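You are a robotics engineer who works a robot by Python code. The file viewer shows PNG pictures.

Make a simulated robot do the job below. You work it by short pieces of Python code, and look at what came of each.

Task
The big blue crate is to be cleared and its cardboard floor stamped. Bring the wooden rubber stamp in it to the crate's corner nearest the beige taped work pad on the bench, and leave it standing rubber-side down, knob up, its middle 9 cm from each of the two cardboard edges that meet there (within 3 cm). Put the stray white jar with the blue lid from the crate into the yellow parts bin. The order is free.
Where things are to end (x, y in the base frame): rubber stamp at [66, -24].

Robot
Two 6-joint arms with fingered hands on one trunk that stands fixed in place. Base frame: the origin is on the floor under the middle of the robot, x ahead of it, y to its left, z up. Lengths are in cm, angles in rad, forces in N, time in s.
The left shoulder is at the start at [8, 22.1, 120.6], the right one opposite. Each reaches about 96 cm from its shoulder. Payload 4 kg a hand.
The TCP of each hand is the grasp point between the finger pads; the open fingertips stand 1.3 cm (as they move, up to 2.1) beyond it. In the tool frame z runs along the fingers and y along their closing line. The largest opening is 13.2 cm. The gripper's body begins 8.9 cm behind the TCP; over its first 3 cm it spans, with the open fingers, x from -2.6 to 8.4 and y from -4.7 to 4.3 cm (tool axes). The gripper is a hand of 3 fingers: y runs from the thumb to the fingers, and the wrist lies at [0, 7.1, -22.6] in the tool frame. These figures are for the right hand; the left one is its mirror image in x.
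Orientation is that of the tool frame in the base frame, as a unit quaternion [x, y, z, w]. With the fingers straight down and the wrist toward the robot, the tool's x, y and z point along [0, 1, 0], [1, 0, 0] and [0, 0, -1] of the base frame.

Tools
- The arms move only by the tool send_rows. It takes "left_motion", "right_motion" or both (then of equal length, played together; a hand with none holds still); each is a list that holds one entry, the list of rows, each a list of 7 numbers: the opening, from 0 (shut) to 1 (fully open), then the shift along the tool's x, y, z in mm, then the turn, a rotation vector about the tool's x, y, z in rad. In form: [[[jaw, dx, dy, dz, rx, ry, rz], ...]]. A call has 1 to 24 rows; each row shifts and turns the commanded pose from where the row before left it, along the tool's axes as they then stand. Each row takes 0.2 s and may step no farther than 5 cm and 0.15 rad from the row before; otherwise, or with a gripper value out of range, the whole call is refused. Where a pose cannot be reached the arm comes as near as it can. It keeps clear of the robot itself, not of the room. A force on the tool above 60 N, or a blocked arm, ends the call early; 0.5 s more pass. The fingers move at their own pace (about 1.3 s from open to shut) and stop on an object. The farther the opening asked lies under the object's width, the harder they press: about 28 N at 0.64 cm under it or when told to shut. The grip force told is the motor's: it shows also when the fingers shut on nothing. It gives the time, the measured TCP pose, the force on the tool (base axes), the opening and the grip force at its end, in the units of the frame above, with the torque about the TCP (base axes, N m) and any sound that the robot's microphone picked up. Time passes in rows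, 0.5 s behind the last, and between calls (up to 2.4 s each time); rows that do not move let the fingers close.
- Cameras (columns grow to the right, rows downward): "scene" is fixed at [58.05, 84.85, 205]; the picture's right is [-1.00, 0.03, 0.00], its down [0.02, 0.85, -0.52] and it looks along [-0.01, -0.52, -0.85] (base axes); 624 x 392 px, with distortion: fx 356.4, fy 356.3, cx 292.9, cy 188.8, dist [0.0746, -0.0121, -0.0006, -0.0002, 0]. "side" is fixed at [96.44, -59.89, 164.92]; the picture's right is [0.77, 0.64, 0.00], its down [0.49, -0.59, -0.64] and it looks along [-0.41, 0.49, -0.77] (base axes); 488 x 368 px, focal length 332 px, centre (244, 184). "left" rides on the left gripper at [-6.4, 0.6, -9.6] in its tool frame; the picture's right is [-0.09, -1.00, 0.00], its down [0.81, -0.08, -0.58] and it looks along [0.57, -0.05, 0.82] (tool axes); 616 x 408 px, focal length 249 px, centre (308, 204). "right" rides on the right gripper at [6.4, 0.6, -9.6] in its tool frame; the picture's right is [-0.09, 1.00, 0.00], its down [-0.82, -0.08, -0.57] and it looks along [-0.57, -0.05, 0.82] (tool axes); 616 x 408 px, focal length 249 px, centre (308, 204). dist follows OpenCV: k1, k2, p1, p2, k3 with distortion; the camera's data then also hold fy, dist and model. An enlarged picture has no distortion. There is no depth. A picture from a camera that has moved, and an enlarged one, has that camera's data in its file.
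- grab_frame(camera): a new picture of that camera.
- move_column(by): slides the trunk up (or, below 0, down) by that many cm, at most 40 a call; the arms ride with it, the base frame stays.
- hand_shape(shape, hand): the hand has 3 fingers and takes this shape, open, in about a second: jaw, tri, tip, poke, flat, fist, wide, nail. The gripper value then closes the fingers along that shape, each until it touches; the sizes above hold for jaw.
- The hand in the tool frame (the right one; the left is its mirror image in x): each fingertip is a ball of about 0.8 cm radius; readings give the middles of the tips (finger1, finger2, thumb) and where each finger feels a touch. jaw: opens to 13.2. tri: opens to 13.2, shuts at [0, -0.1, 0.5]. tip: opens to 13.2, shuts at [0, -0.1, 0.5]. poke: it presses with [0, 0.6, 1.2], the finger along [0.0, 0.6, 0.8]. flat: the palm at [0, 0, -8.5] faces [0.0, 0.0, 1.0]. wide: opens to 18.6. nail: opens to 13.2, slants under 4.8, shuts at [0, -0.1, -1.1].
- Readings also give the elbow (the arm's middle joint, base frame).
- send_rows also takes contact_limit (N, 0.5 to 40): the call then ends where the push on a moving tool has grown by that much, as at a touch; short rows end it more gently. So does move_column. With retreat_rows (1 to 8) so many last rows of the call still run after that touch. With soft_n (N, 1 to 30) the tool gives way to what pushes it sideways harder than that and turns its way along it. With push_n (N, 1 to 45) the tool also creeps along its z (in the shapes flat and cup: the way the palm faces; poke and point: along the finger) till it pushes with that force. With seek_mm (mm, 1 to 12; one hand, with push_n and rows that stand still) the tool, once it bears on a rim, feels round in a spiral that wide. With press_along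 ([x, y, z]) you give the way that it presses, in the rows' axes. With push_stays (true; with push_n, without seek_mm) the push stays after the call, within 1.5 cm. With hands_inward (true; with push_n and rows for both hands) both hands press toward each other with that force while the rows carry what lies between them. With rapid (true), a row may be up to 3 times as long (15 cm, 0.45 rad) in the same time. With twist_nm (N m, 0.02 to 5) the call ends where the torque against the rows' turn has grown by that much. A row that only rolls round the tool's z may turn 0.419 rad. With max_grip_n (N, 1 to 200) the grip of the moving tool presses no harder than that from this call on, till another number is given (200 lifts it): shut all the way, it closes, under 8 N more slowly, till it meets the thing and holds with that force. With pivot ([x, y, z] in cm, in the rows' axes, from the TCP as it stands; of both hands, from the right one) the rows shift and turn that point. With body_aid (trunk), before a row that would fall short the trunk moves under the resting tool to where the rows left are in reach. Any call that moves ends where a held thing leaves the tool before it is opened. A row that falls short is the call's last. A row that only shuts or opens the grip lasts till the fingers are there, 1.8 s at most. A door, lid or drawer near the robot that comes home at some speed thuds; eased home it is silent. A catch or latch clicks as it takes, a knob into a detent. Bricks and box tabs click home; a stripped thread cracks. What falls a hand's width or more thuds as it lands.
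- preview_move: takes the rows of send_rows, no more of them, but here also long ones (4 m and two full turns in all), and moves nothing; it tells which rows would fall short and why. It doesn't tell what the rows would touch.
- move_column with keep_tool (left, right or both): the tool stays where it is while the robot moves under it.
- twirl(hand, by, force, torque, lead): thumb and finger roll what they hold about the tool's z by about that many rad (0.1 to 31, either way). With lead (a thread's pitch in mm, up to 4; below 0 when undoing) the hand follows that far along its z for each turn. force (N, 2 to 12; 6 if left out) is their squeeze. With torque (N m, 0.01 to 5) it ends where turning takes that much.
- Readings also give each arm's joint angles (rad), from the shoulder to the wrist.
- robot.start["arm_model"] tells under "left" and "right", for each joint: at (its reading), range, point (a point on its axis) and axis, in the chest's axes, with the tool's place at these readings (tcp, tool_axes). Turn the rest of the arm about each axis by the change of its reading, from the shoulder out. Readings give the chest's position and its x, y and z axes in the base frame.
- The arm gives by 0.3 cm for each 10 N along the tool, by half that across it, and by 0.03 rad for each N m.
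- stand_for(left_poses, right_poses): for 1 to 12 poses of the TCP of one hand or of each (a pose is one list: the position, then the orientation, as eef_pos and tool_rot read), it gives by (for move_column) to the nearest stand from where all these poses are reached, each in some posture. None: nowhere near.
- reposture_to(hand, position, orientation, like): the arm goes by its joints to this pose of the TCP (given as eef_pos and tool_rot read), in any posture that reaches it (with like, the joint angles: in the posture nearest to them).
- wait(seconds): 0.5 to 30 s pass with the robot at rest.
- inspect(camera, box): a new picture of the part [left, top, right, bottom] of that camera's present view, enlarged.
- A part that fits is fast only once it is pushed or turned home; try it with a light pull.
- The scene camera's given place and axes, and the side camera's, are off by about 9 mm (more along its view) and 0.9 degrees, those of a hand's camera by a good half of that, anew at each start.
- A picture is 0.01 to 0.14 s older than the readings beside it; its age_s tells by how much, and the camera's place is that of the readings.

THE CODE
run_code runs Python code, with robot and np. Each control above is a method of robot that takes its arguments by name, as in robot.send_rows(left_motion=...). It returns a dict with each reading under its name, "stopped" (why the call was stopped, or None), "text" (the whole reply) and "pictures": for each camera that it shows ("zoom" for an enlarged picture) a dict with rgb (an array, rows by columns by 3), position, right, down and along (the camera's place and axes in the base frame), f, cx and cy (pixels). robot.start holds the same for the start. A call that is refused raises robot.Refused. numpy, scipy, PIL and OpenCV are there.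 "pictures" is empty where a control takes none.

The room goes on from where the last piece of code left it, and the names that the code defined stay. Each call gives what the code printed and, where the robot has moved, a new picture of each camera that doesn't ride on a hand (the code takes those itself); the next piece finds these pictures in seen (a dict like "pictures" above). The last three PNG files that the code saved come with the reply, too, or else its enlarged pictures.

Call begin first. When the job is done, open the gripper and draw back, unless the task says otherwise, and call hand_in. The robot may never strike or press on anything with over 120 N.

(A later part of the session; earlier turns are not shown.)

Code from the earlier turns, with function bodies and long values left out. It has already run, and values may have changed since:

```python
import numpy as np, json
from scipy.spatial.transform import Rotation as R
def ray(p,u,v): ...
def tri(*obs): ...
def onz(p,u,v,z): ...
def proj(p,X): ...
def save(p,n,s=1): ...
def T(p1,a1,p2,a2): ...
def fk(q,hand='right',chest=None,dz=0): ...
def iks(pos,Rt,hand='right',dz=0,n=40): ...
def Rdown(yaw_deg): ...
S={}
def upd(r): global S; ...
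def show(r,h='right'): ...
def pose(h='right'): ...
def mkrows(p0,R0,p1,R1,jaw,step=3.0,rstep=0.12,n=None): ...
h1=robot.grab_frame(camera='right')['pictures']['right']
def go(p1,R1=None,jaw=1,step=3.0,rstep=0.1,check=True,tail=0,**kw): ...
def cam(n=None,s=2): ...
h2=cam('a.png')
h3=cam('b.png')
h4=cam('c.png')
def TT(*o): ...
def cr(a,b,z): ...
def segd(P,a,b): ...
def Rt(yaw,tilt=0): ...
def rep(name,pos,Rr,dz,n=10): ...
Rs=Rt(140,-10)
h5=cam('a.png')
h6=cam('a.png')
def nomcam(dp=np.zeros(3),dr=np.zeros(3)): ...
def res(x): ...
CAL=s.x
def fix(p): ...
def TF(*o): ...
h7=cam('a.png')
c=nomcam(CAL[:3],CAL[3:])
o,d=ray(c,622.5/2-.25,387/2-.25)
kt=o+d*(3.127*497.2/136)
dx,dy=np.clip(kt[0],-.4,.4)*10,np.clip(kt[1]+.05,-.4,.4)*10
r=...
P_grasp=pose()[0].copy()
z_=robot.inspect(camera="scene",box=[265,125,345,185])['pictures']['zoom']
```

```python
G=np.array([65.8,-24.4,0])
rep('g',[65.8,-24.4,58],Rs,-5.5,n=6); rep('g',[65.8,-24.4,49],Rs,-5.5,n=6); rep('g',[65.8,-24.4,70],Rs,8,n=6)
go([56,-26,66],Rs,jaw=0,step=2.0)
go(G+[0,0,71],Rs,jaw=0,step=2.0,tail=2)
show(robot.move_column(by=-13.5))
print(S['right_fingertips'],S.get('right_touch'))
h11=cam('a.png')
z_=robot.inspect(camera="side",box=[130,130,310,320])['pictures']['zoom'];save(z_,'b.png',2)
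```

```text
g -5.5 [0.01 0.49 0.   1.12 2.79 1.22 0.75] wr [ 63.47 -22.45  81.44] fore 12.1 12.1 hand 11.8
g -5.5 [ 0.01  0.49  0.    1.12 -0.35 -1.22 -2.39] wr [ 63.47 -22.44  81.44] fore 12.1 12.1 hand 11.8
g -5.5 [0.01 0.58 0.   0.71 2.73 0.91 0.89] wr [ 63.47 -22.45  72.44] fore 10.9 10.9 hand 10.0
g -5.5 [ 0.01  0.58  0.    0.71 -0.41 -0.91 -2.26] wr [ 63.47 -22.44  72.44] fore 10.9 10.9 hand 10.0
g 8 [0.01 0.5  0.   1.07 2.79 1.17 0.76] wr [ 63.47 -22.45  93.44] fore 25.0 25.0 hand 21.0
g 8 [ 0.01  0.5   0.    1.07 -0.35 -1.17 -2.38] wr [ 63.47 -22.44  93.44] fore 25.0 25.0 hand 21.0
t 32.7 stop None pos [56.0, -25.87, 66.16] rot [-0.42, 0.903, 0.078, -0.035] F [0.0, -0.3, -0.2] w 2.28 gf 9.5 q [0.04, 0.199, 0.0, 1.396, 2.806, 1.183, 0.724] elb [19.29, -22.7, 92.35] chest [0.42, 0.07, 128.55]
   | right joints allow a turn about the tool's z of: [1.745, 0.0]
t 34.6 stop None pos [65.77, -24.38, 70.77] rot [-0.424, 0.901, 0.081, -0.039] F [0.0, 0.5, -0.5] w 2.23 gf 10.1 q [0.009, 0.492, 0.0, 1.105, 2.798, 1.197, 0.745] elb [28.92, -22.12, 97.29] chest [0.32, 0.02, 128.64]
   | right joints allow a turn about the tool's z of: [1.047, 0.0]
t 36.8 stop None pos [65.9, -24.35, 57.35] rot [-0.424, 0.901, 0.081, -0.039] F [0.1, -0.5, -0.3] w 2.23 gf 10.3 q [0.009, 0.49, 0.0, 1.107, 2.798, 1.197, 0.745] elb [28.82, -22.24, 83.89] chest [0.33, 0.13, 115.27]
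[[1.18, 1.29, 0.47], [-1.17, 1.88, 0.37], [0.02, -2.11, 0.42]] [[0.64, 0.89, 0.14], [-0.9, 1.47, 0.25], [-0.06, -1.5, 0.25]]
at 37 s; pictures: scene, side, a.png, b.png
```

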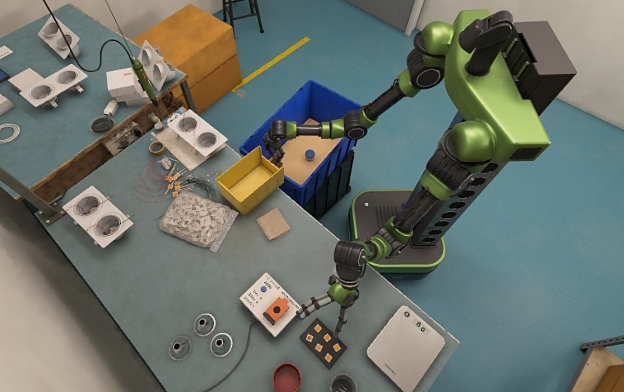

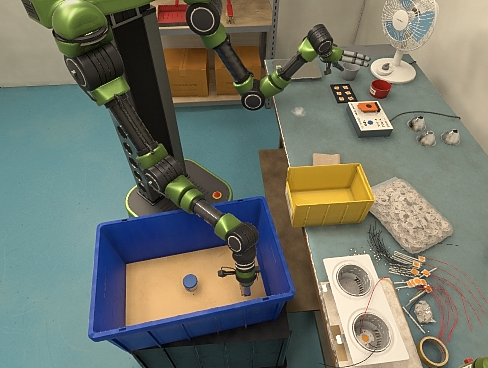

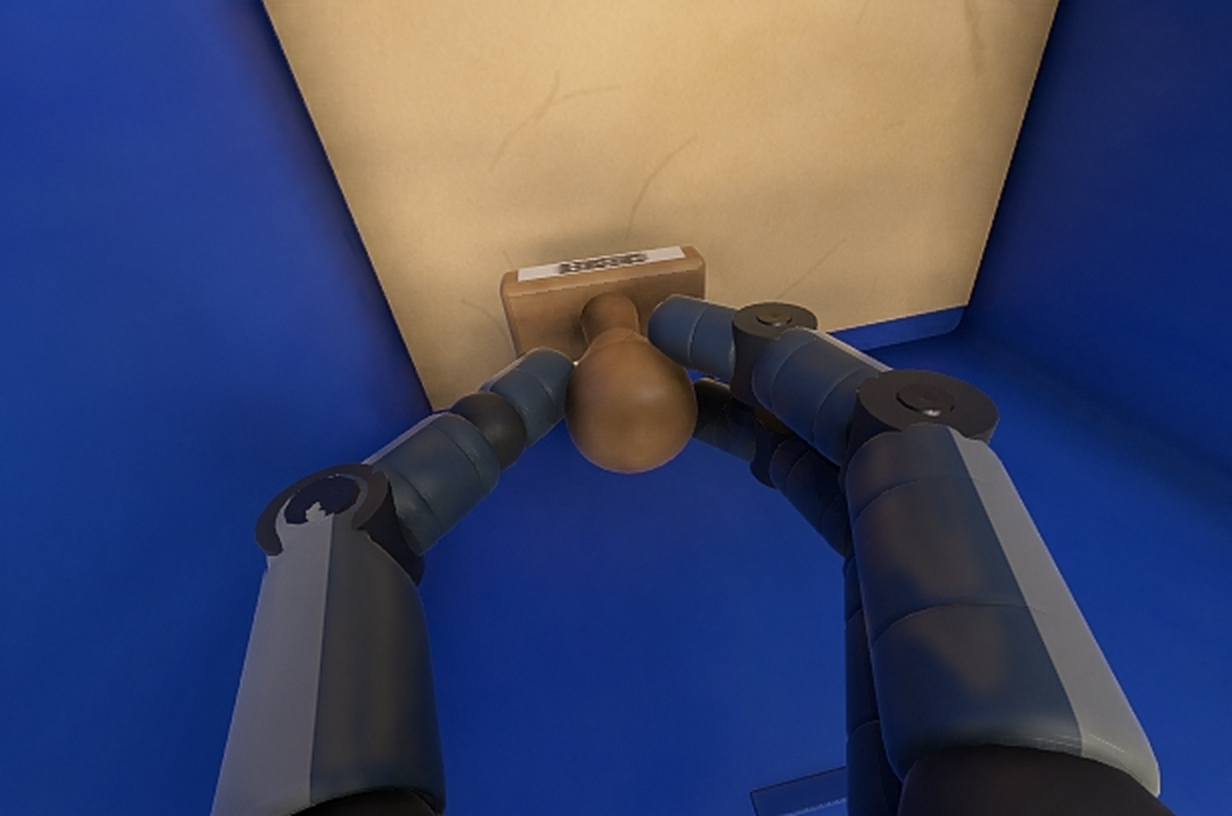

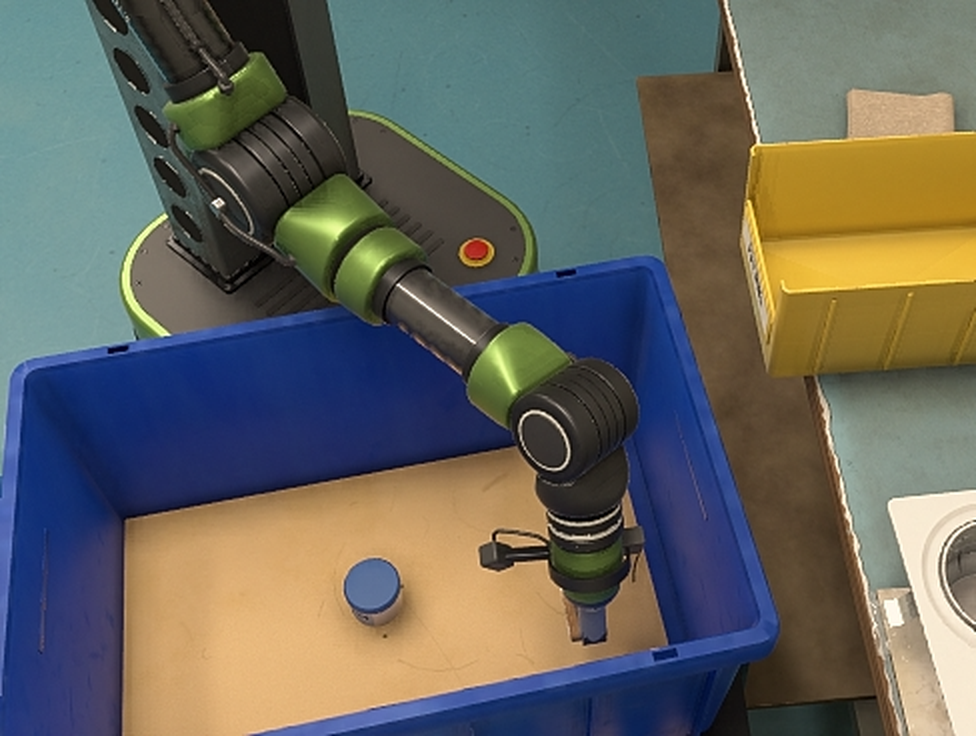

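```python
cf=TF((h1,511,341),(h2,534,326),(h3,427,406),(h4,483,452),(h5,404,567),(h11,434,411));print(cf)
cn=TF((h1,734,319),(h2,851,297),(h3,722,379),(h4,803,425),(h7,884,582),(h11,968,304));print(cn)
e=(cn[0]-cf[0])[:2];e/=np.linalg.norm(e);n_=np.array([-e[1],e[0]]);print('goal by edges',cf[0][:2]+9*e+9*n_)
print('long edge',onz(fix(h11),263/2,0,cf[0][2]))
go(G+[0,0,51],Rs,jaw=0,step=1.5,contact_limit=5,tail=1)
r=go(G+[0,0,48.2],Rs,jaw=0,step=0.2,contact_limit=2.5)
r=robot.wait(seconds=1);show(r);print(r.get('right_mean force'))
h12=cam('a.png')
```

```text
(array([ 78.28, -23.33,  42.86]), [0.13, 0.1, 0.07, 0.17, 0.12, 0.1])
(array([52.72, -3.58, 43.11]), [0.1, 0.06, 0.1, 0.1, 0.07, 0.03])
goal by edges [ 65.66 -24.95]
long edge [ 67.34 -37.63  42.86]
t 39.9 stop None pos [65.96, -24.55, 51.15] rot [-0.421, 0.903, 0.078, -0.035] F [-0.7, -0.3, -0.9] w 2.23 gf 9.9 q [0.01, 0.536, 0.0, 0.846, 2.752, 0.993, 0.841] elb [30.65, -22.27, 84.85] chest [0.36, 0.13, 115.27]
   | right joints allow a turn about the tool's z of: [0.524, -0.175]
t 43.2 stop stopped in row 14 (right hand): the force on the tool changed by as much as was asked; the commanded pose now lies on the row's line, as far along as the tool got pos [65.66, -24.43, 48.54] rot [-0.421, 0.903, 0.077, -0.035] F [0.2, -0.5, -0.9] w 2.3 gf 10.5 q [0.007, 0.565, 0.0, 0.719, 2.724, 0.906, 0.89] elb [31.36, -22.41, 85.53] chest [0.36, 0.13, 115.26]
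   | right joints allow a turn about the tool's z of: [0.349, -0.175]
   | stopped in row 14 (right hand): the force on the tool changed by as much as was asked; the commanded pose now lies on the row's line, as far along as the tool got
t 44.2 stop None pos [65.66, -24.48, 48.57] rot [-0.421, 0.903, 0.078, -0.035] F [-0.4, 0.4, -0.1] w 2.3 gf 9.9 q [0.009, 0.565, 0.0, 0.721, 2.724, 0.906, 0.888] elb [31.36, -22.41, 85.53] chest [0.36, 0.13, 115.27]
[0.23, 0.01, -0.24]
at 44 s; pictures: scene, side, a.png
```

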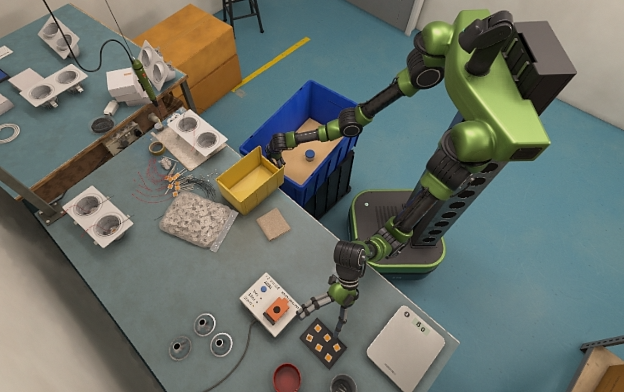

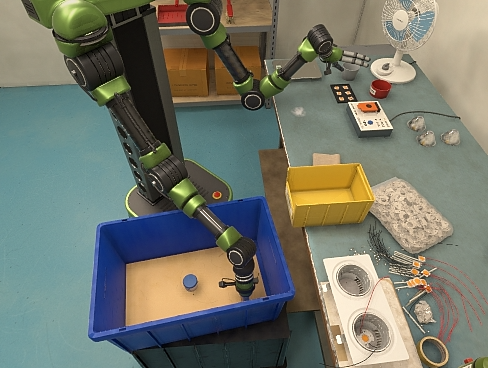

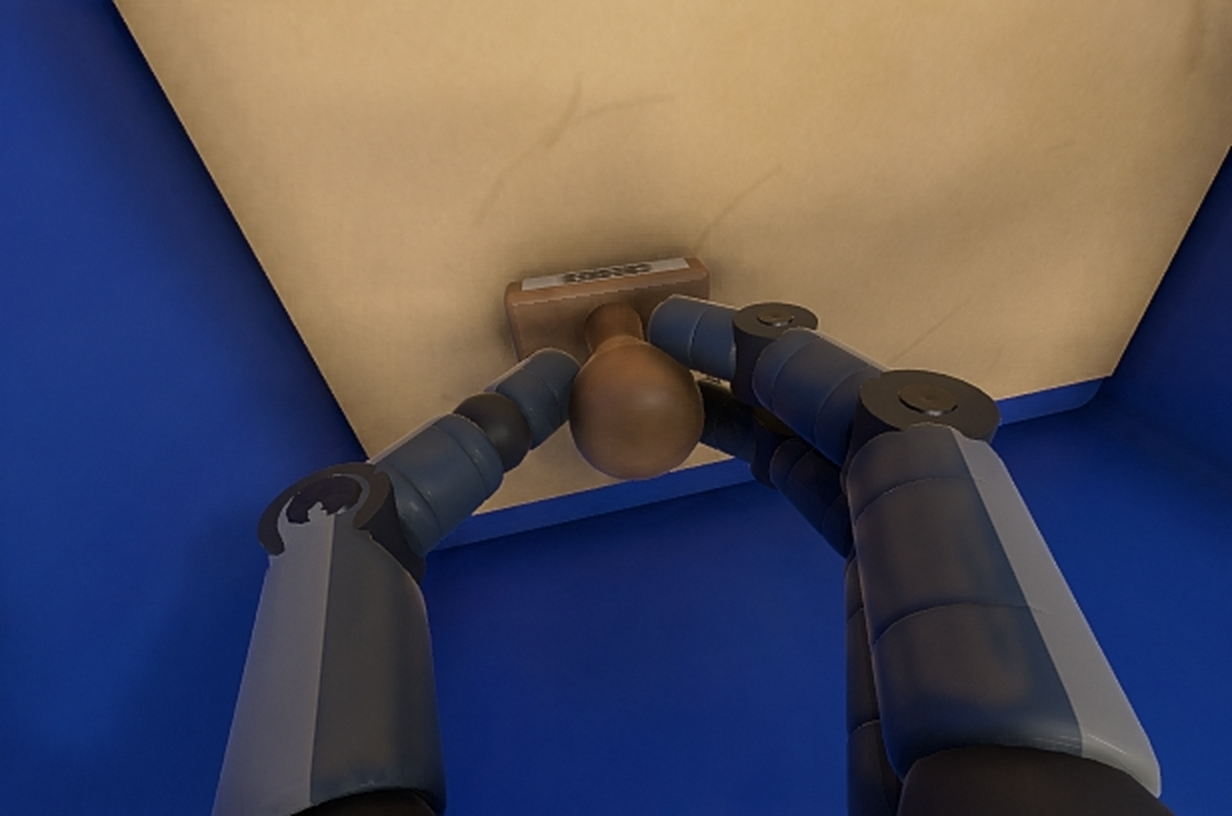

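```python
r=robot.send_rows(right_motion=[[[0.16,0,0,0,0,0,0],[0.2,0,0,0,0,0,0],[0.24,0,0,0,0,0,0],[0.28,0,0,0,0,0,0],[0.34,0,0,0,0,0,0],[0.42,0,0,0,0,0,0],[0.46,0,0,0,0,0,0],[0.46,0,0,0,0,0,0]]]);show(r);print(r['right_fingertips'],r.get('right_touch'))
h13=cam('a.png')
```

```text
t 47.2 stop None pos [65.66, -24.48, 48.59] rot [-0.421, 0.903, 0.078, -0.035] F [1.1, -0.6, -0.4] w 6.0 gf 0.2 q [0.009, 0.565, 0.0, 0.721, 2.726, 0.906, 0.888] elb [31.36, -22.41, 85.53] chest [0.35, 0.13, 115.27]
   | right joints allow a turn about the tool's z of: [0.349, -0.175]
[[1.19, 3.79, 0.46], [-1.22, 3.8, 0.55], [-0.02, -3.93, 0.35]] None
at 47 s; pictures: scene, side, a.png
```

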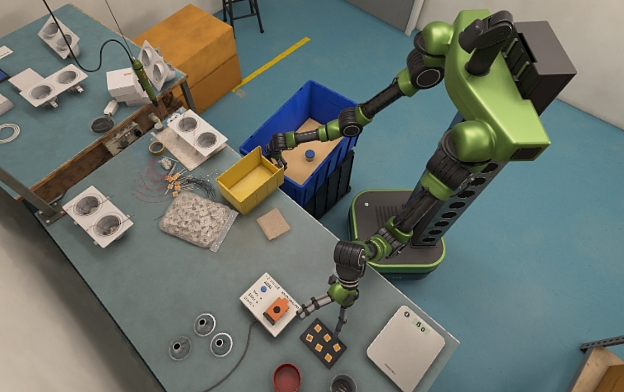

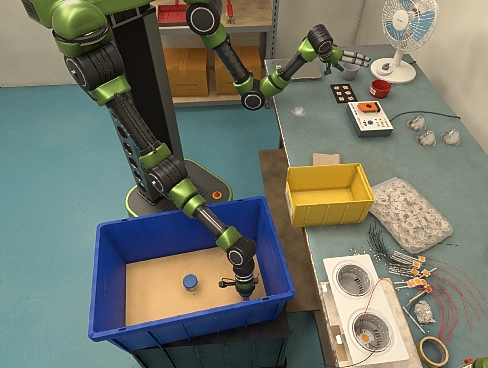

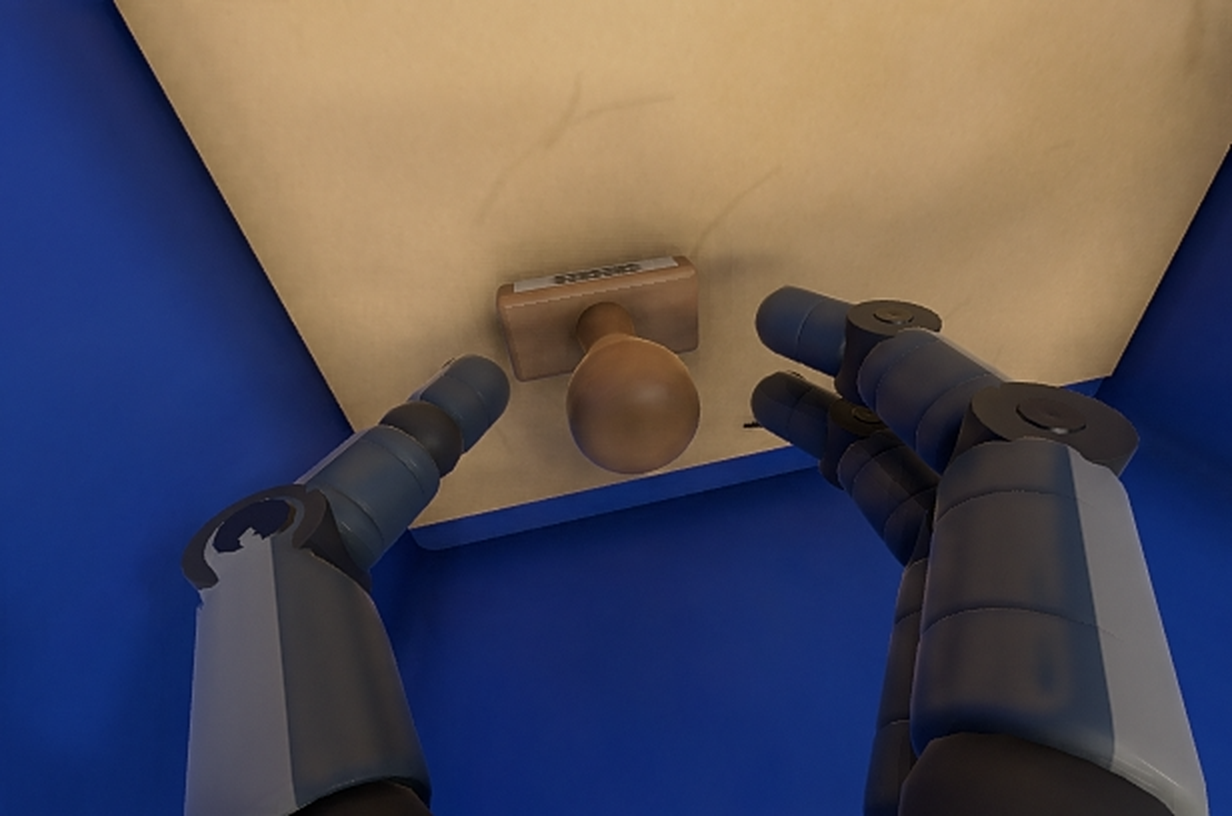

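```python
go(G+[0,0,57],Rs,jaw=0.46,step=1.5,tail=2)
h14=cam('a.png')
show(robot.move_column(by=12))
go([64,-22,100],Rs,jaw=0.46,step=3,tail=2,check=True) if False else None
p=pose()[0]
Rb=Rt(135,0)
go([64,-22,98],Rb,jaw=0.46,step=3,tail=2)
go([66,-6,103],Rb,jaw=1,step=3,tail=2)
h15=cam('b.png')
go([71,-2,100],Rb,jaw=1,step=3,tail=2)
h16=cam('c.png')
```

```text
t 48.9 stop None pos [65.77, -24.23, 57.02] rot [-0.42, 0.903, 0.079, -0.04] F [0.3, 0.8, -0.6] w 6.03 gf 0.1 q [0.003, 0.494, 0.0, 1.093, 2.789, 1.194, 0.763] elb [29.06, -22.01, 83.72] chest [0.34, 0.14, 115.27]
   | right joints allow a turn about the tool's z of: [1.047, 0.0]
t 51.1 stop None pos [65.8, -24.18, 68.9] rot [-0.42, 0.903, 0.079, -0.04] F [-0.4, 0.5, -0.8] w 6.03 gf 0.1 q [0.005, 0.494, 0.0, 1.091, 2.789, 1.194, 0.761] elb [29.27, -22.11, 95.88] chest [0.38, 0.08, 127.08]
t 54.1 stop None pos [63.92, -21.72, 98.22] rot [-0.384, 0.923, 0.001, 0.0] F [0.4, 1.0, 0.0] w 6.03 gf 0.2 q [-0.099, 0.611, 0.0, 1.775, 2.601, 1.852, 0.586] elb [32.14, -19.47, 98.46] chest [0.35, 0.09, 127.09]
   | right joints allow a turn about the tool's z of: [0.349, -0.349]
t 55.8 stop None pos [66.23, -6.26, 102.92] rot [-0.379, 0.925, -0.001, -0.002] F [0.1, 0.8, -0.4] w 13.19 gf 0.1 q [-0.374, 0.813, 0.0, 1.539, 2.456, 1.939, 0.773] elb [35.98, -11.41, 104.18] chest [0.37, 0.17, 127.06]
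   | right joints allow a turn about the tool's z of: [0.175, -0.524]
t 56.9 stop None pos [70.84, -2.38, 100.01] rot [-0.383, 0.924, -0.002, 0.002] F [-1.4, -0.2, -0.1] w 13.19 gf 0.1 q [-0.407, 0.904, 0.0, 1.253, 2.48, 1.791, 0.92] elb [37.0, -9.72, 106.94] chest [0.41, 0.16, 127.06]
   | right joints allow a turn about the tool's z of: [0.524, -0.698]
at 57 s; pictures: scene, side, a.png, b.png, c.png
```

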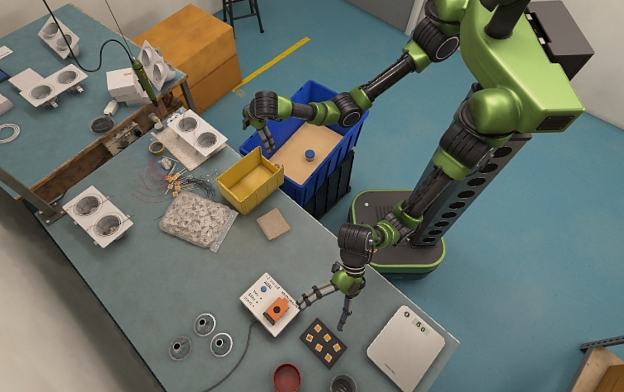

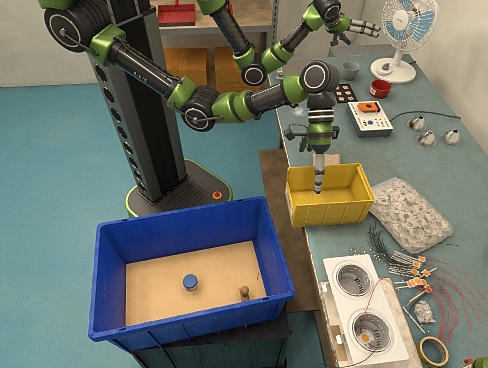

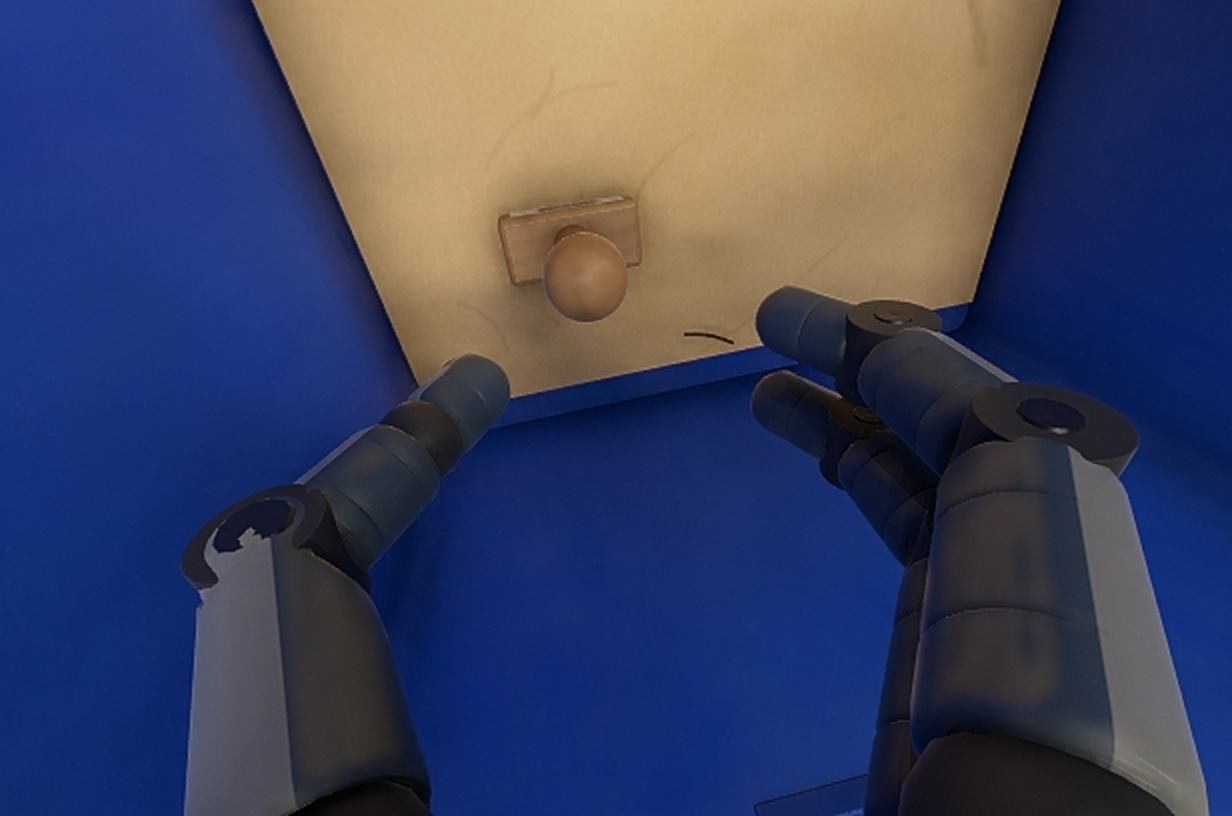

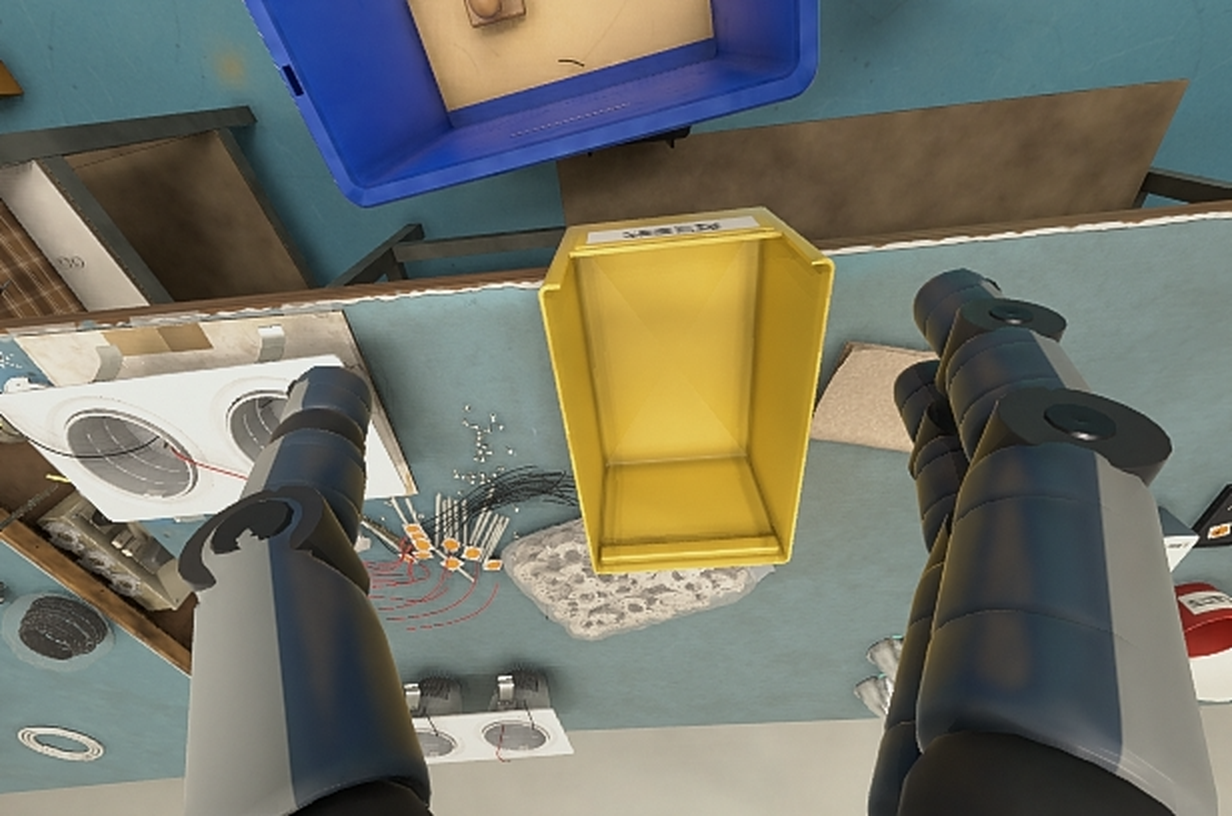

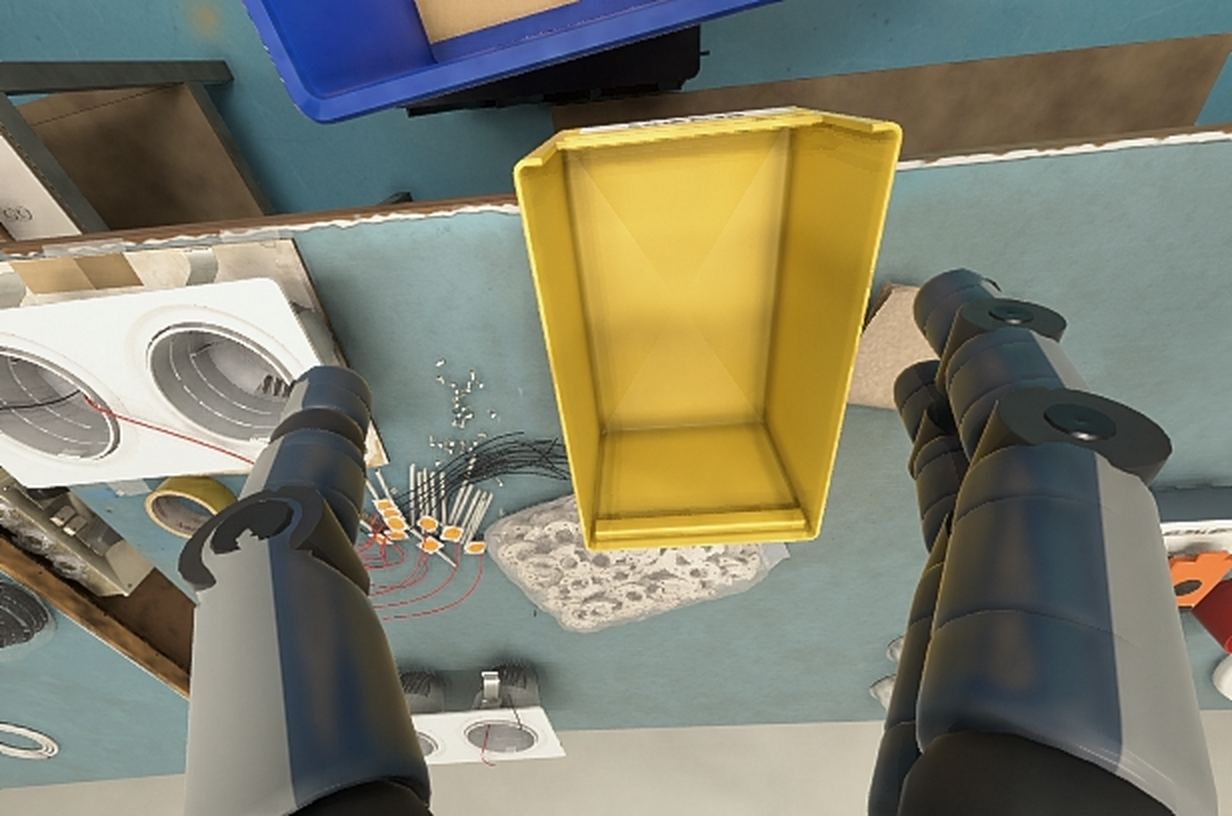

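```python
kn=TF((h13,633.5,405),(h14,585,276),(h15,485,4));print('knob',kn)
dd=kn[0][:2]-cf[0][:2];print('from edges',dd@e,dd@n_)
b1=TF((h1,619,686),(h15,540,290),(h16,515,167));b2=TF((h1,809,686),(h15,834,262),(h16,902,124))
b3=TF((h1,617,795),(h15,595,573),(h16,588,550));b4=TF((h1,757,796),(h15,791,563),(h16,818,539))
print('top',b1,b2,b3,b4,sep='\n')
print('floor rear',TF((h1,637,682),(h15,606,464),(h16,603,430)),TF((h1,730,679),(h15,747,456),(h16,763,422)))
print('floor front',TF((h15,576,258),(h16,567,152)),TF((h15,761,240),(h16,792,129)))
print('edge',onz(fix(h16),515/2,205/2,76),onz(fix(h16),900/2,165/2,76))
Bc=(b1[0]+b2[0]+b3[0]+b4[0])/4;print(Bc,(b3[0]+b4[0]-b1[0]-b2[0])/2,(b2[0]+b4[0]-b1[0]-b3[0])/2)
for yaw,dz in ((232,2),(232,4.5),(245,4),(215,5),(260,3),(280,2)):
    rep(f'jar {yaw}',[47.3,-34,45.8],Rt(yaw),dz,n=8)
for dz in (0,-5):
  rep('bin',[74,6,80],Rt(225),dz,n=8);rep('overbin',[74,6,97],Rt(225),dz,n=8)
```

```text
knob (array([ 66.07, -23.82,  48.1 ]), [0.09, 0.15, 0.07])
from edges 9.36215548651041 7.8532951457590885
top
(array([71.41, -7.58, 88.7 ]), [0.29, 0.17, 0.12])
(array([60.89,  2.81, 88.77]), [0.14, 0.1, 0.09])
(array([87.66,  8.75, 88.73]), [0.1, 0.06, 0.05])
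(array([77.3 , 19.47, 88.75]), [0.19, 0.14, 0.05])
floor rear (array([85.02,  8.15, 78.58]), [0.87, 0.44, 0.43]) (array([77.38, 18.46, 76.93]), [0.16, 0.09, 0.07])
floor front (array([70.54, -6.17, 82.87]), [0.02, 0.02]) (array([62.75,  1.7 , 82.71]), [0.1, 0.1])
edge [76.32 -6.74 76.  ] [58.97 10.43 76.  ]
[74.31  5.86 88.74] [16.33 16.49  0.01] [-10.44  10.55   0.04]
jar 232 2 [ 0.46  0.15  0.    0.99  0.77 -1.12  1.43] wr [ 42.95 -39.57  68.36] fore 6.3 9.7 hand 15.7
jar 232 2 [ 0.46  0.15  0.    0.99 -2.37  1.12 -1.71] wr [ 42.95 -39.57  68.35] fore 6.3 9.7 hand 15.7
jar 232 4.5 [ 0.46  0.21  0.    0.82  0.82 -1.05  1.34] wr [ 42.95 -39.57  68.36] fore 7.8 11.7 hand 15.7
jar 232 4.5 [ 0.46  0.21  0.    0.82 -2.33  1.05 -1.8 ] wr [ 42.95 -39.57  68.35] fore 7.8 11.7 hand 15.7
jar 245 4 [ 0.47  0.26  0.    0.77  0.77 -1.18  1.18] wr [ 44.32 -40.4   68.36] fore 8.7 11.6 hand 17.0
jar 245 4 [ 0.47  0.26  0.    0.77 -2.38  1.18 -1.96] wr [ 44.31 -40.41  68.35] fore 8.7 11.6 hand 17.0
jar 215 5 [ 0.44  0.16  0.    0.88  0.84 -0.85  1.57] wr [ 41.51 -38.05  68.36] fore 6.7 12.0 hand 13.6
jar 215 5 [ 0.45  0.16  0.    0.88 -2.3   0.85 -1.57] wr [ 41.51 -38.06  68.35] fore 6.7 12.0 hand 13.6
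jar 260 3 [ 0.46  0.3   0.    0.74  0.69 -1.34  1.02] wr [ 46.07 -40.96  68.36] fore 9.4 11.4 hand 15.7
jar 260 3 [ 0.46  0.3   0.    0.74 -2.46  1.34 -2.12] wr [ 46.07 -40.96  68.35] fore 9.4 11.4 hand 15.7
jar 280 2 [ 0.44  0.37  0.    0.68  0.56 -1.5   0.79] wr [ 48.53 -40.96  68.36] fore 10.4 11.4 hand 13.8
jar 280 2 [ 0.44  0.37  0.    0.68 -2.59  1.5  -2.35] wr [ 48.53 -40.96  68.35] fore 10.4 11.4 hand 13.8
bin 0 [-0.36  0.86  0.    0.92  0.29 -1.15  2.69] wr [ 69.     1.01 102.56] fore 28.9 28.9 hand 32.2
bin 0 [-0.36  0.86  0.    0.92 -2.85  1.15 -0.46] wr [ 69.01   1.   102.56] fore 28.9 28.9 hand 32.2
overbin 0 [-0.36  1.04  0.    1.09  0.27 -1.48  2.78] wr [ 69.     1.01 119.56] fore 38.5 36.0 hand 47.9
bin -5 [-0.36  0.89  0.    1.01  0.28 -1.26  2.72] wr [ 69.     1.01 102.56] fore 26.3 26.3 hand 32.2
bin -5 [-0.36  0.89  0.    1.01 -2.86  1.26 -0.42] wr [ 69.01   1.   102.56] fore 26.3 26.3 hand 32.2
overbin -5 [-0.36  1.12  0.    1.09  0.27 -1.55  2.8 ] wr [ 69.     1.01 119.56] fore 37.2 33.8 hand 47.9
at 57 s; pictures: none, as the robot has not moved
```

```python
go([55,-27,98],Rb,jaw=1,step=3,tail=1)
q0=np.array(S['right_joint angles']);dz=S['chest position'][2]-120.47
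Rj=Rt(255)
for q1 in iks(np.array([50,-32,92.]),Rj,dz=dz,n=12):
    print(q1)
    for t in np.linspace(0,1,9):
        a_=fk(q0+(q1-q0)*t,dz=dz);print('  ',a_[0],a_[2][3],a_[2][5])
```

```text
t 59.6 stop None pos [55.17, -26.56, 98.02] rot [-0.383, 0.924, 0.001, 0.002] F [-0.2, -0.8, -0.2] w 13.19 gf 0.1 q [-0.009, 0.431, 0.0, 2.103, 2.63, 1.95, 0.457] elb [27.08, -21.84, 94.65] chest [0.3, 0.21, 127.11]
   | right joints allow a turn about the tool's z of: [0.175, -0.175]
at 60 s; pictures: scene, side
```

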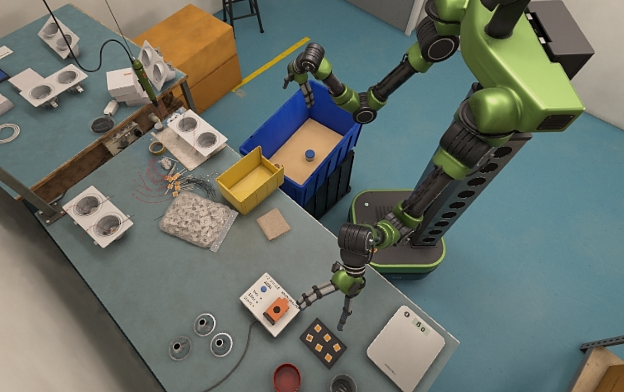

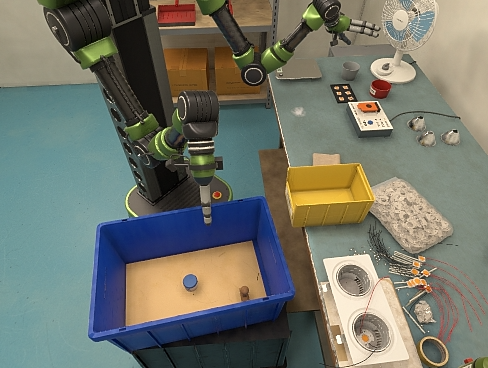

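```python
for pos,yaw in (([52,-30,90.],230),([52,-30,85.],240)):
  for q1 in iks(np.array(pos),Rt(yaw),dz=dz,n=12):
    print(pos,yaw,q1)
    if q1[5]<0:
      for t in np.linspace(0,1,9):
        a_=fk(q0+(q1-q0)*t,dz=dz);print('  ',a_[0],a_[2][3],a_[2][5])
```

```text
[52, -30, 90.0] 230 [ 0.33  0.28  0.    2.04  0.69 -1.93  2.32]
   [ 54.88 -26.61  97.99] [ 27.15 -21.92  94.64] [ 49.81 -21.71 120.55]
   [ 63.08 -35.03 103.76] [ 26.52 -22.7   94.28] [ 49.85 -23.46 119.57]
   [ 67.27 -40.38 113.75] [ 25.85 -23.42  93.93] [ 49.8  -25.21 118.58]
   [ 68.93 -39.42 123.24] [ 25.14 -24.09  93.6 ] [ 49.65 -26.96 117.59]
   [ 70.12 -33.08 127.09] [ 24.4  -24.71  93.27] [ 49.4  -28.7  116.59]
   [ 71.16 -25.83 122.61] [ 23.64 -25.26  92.96] [ 49.06 -30.42 115.59]
   [ 69.93 -22.43 111.32] [ 22.86 -25.75  92.66] [ 48.62 -32.11 114.58]
   [ 63.73 -24.6   98.42] [ 22.05 -26.18  92.38] [ 48.08 -33.78 113.57]
   [ 52. -30.  90.] [ 21.24 -26.55  92.1 ] [ 47.46 -35.41 112.56]
[52, -30, 90.0] 230 [ 0.33  0.28  0.    2.04 -2.45  1.93 -0.82]
[52, -30, 85.0] 240 [ 0.33  0.23  0.    1.93  0.73 -1.91  2.1 ]
   [ 54.88 -26.61  97.99] [ 27.15 -21.92  94.64] [ 49.81 -21.71 120.55]
   [ 62.86 -35.12 102.83] [ 26.33 -22.71  94.18] [ 50.14 -23.51 119.02]
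   [ 67.3  -40.72 111.58] [ 25.47 -23.43  93.73] [ 50.33 -25.34 117.45]
   [ 69.61 -40.3  119.96] [ 24.57 -24.08  93.31] [ 50.38 -27.18 115.86]
   [ 71.46 -34.61 123.14] [ 23.64 -24.65  92.91] [ 50.29 -29.02 114.24]
   [ 72.74 -27.6  118.39] [ 22.68 -25.14  92.53] [ 50.05 -30.84 112.6 ]
   [ 71.21 -23.77 106.96] [ 21.7  -25.55  92.17] [ 49.66 -32.64 110.94]
   [ 64.38 -25.1   93.77] [ 20.71 -25.89  91.83] [ 49.13 -34.4  109.26]
   [ 52. -30.  85.] [ 19.7  -26.14  91.51] [ 48.47 -36.12 107.56]
[52, -30, 85.0] 240 [ 0.33  0.23  0.    1.93 -2.41  1.91 -1.04]
at 60 s; pictures: none, as the robot has not moved
```

```python
try:
    r=robot.reposture_to(hand='right',position=[52,-30,90],orientation=R.from_matrix(Rt(230)).as_quat().tolist(),like=[0.33,0.28,0,2.04,0.69,-1.93,2.32]);show(r)
    h17=cam('a.png')
except robot.Refused as ex: print('refused',ex)
```

```text
t 65.4 stop None pos [52.01, -29.94, 90.12] rot [0.94, -0.341, 0.0, 0.002] F [0.3, 0.4, -0.1] w 13.19 gf 0.0 q [0.328, 0.279, 0.0, 2.046, 0.696, -1.936, 2.323] elb [21.34, -26.71, 92.03] chest [0.39, 0.05, 127.15]
at 65 s; pictures: scene, side, a.png
```

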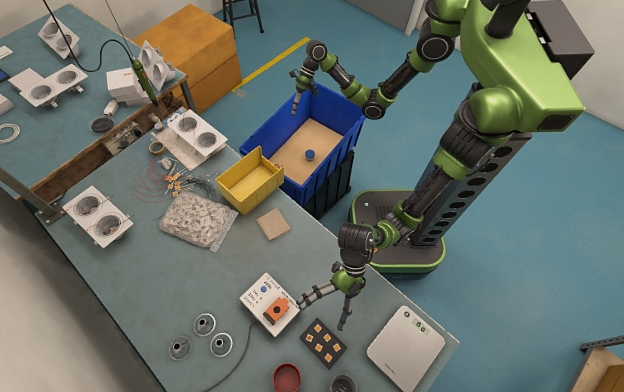

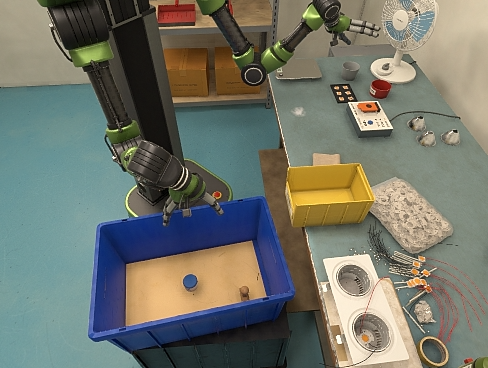

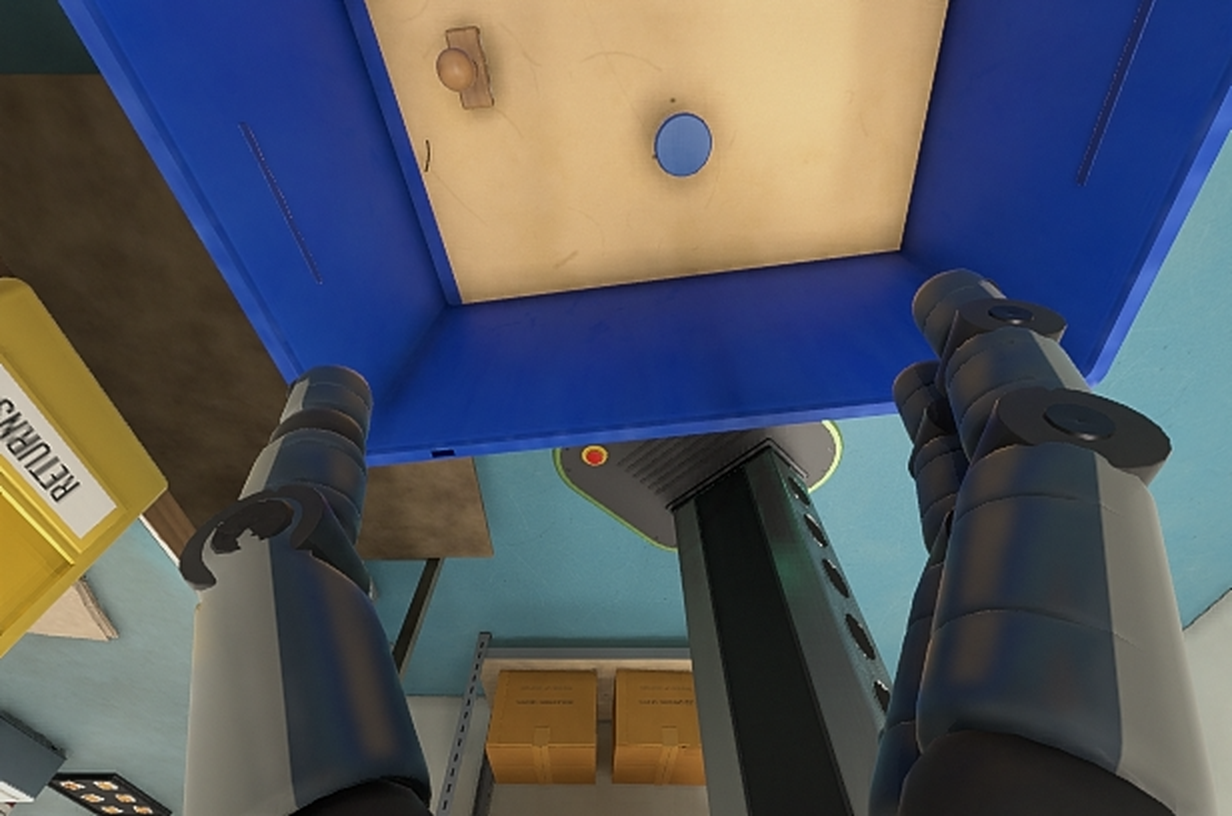

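```python
J=np.array([47.3,-34.0,0]);Rj=Rt(255)
go([50,-32,78],Rt(235),jaw=1,step=3)
go(J+[0,0,66],Rj,jaw=0.8,step=3,tail=1)
show(robot.move_column(by=-3))
h18=cam('b.png')
go(J+[0,0,54],Rj,jaw=0.8,step=2,tail=3,contact_limit=6)
h19=cam('a.png')
z_=robot.inspect(camera="side",box=[110,130,290,320])['pictures']['zoom'];save(z_,'c.png',2)
```

```text
t 66.9 stop None pos [49.97, -32.24, 77.9] rot [0.953, -0.302, 0.001, -0.003] F [-0.2, -0.6, 0.6] w 13.19 gf 0.0 q [0.403, 0.115, 0.0, 1.869, 0.702, -1.752, 1.995] elb [15.54, -25.4, 90.27] chest [0.36, 0.05, 127.15]
   | right joints allow a turn about the tool's z of: [1.047, -0.349]
t 68.7 stop None pos [47.24, -33.98, 66.06] rot [0.992, -0.129, -0.001, 0.002] F [0.2, -0.6, 0.2] w 10.51 gf 0.1 q [0.466, 0.096, 0.0, 1.543, 0.693, -1.754, 1.456] elb [14.49, -25.76, 90.23] chest [0.35, 0.06, 127.15]
   | right joints allow a turn about the tool's z of: [1.396, -0.349]
t 69.8 stop None pos [47.18, -33.96, 62.99] rot [0.991, -0.13, -0.001, 0.002] F [-0.1, 0.8, -0.6] w 10.49 gf 0.0 q [0.464, 0.096, 0.0, 1.543, 0.693, -1.752, 1.457] elb [14.54, -25.23, 87.54] chest [0.24, 0.03, 124.25]
t 74.9 stop None pos [47.41, -33.76, 54.18] rot [0.991, -0.13, -0.001, 0.002] F [1.5, 0.2, -0.1] w 10.49 gf 0.1 q [0.459, 0.145, 0.0, 1.213, 0.681, -1.532, 1.285] elb [16.07, -26.06, 87.92] chest [0.26, 0.03, 124.26]
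   | right joints allow a turn about the tool's z of: [1.396, -4.538]
at 75 s; pictures: scene, side, b.png, a.png, c.png
```

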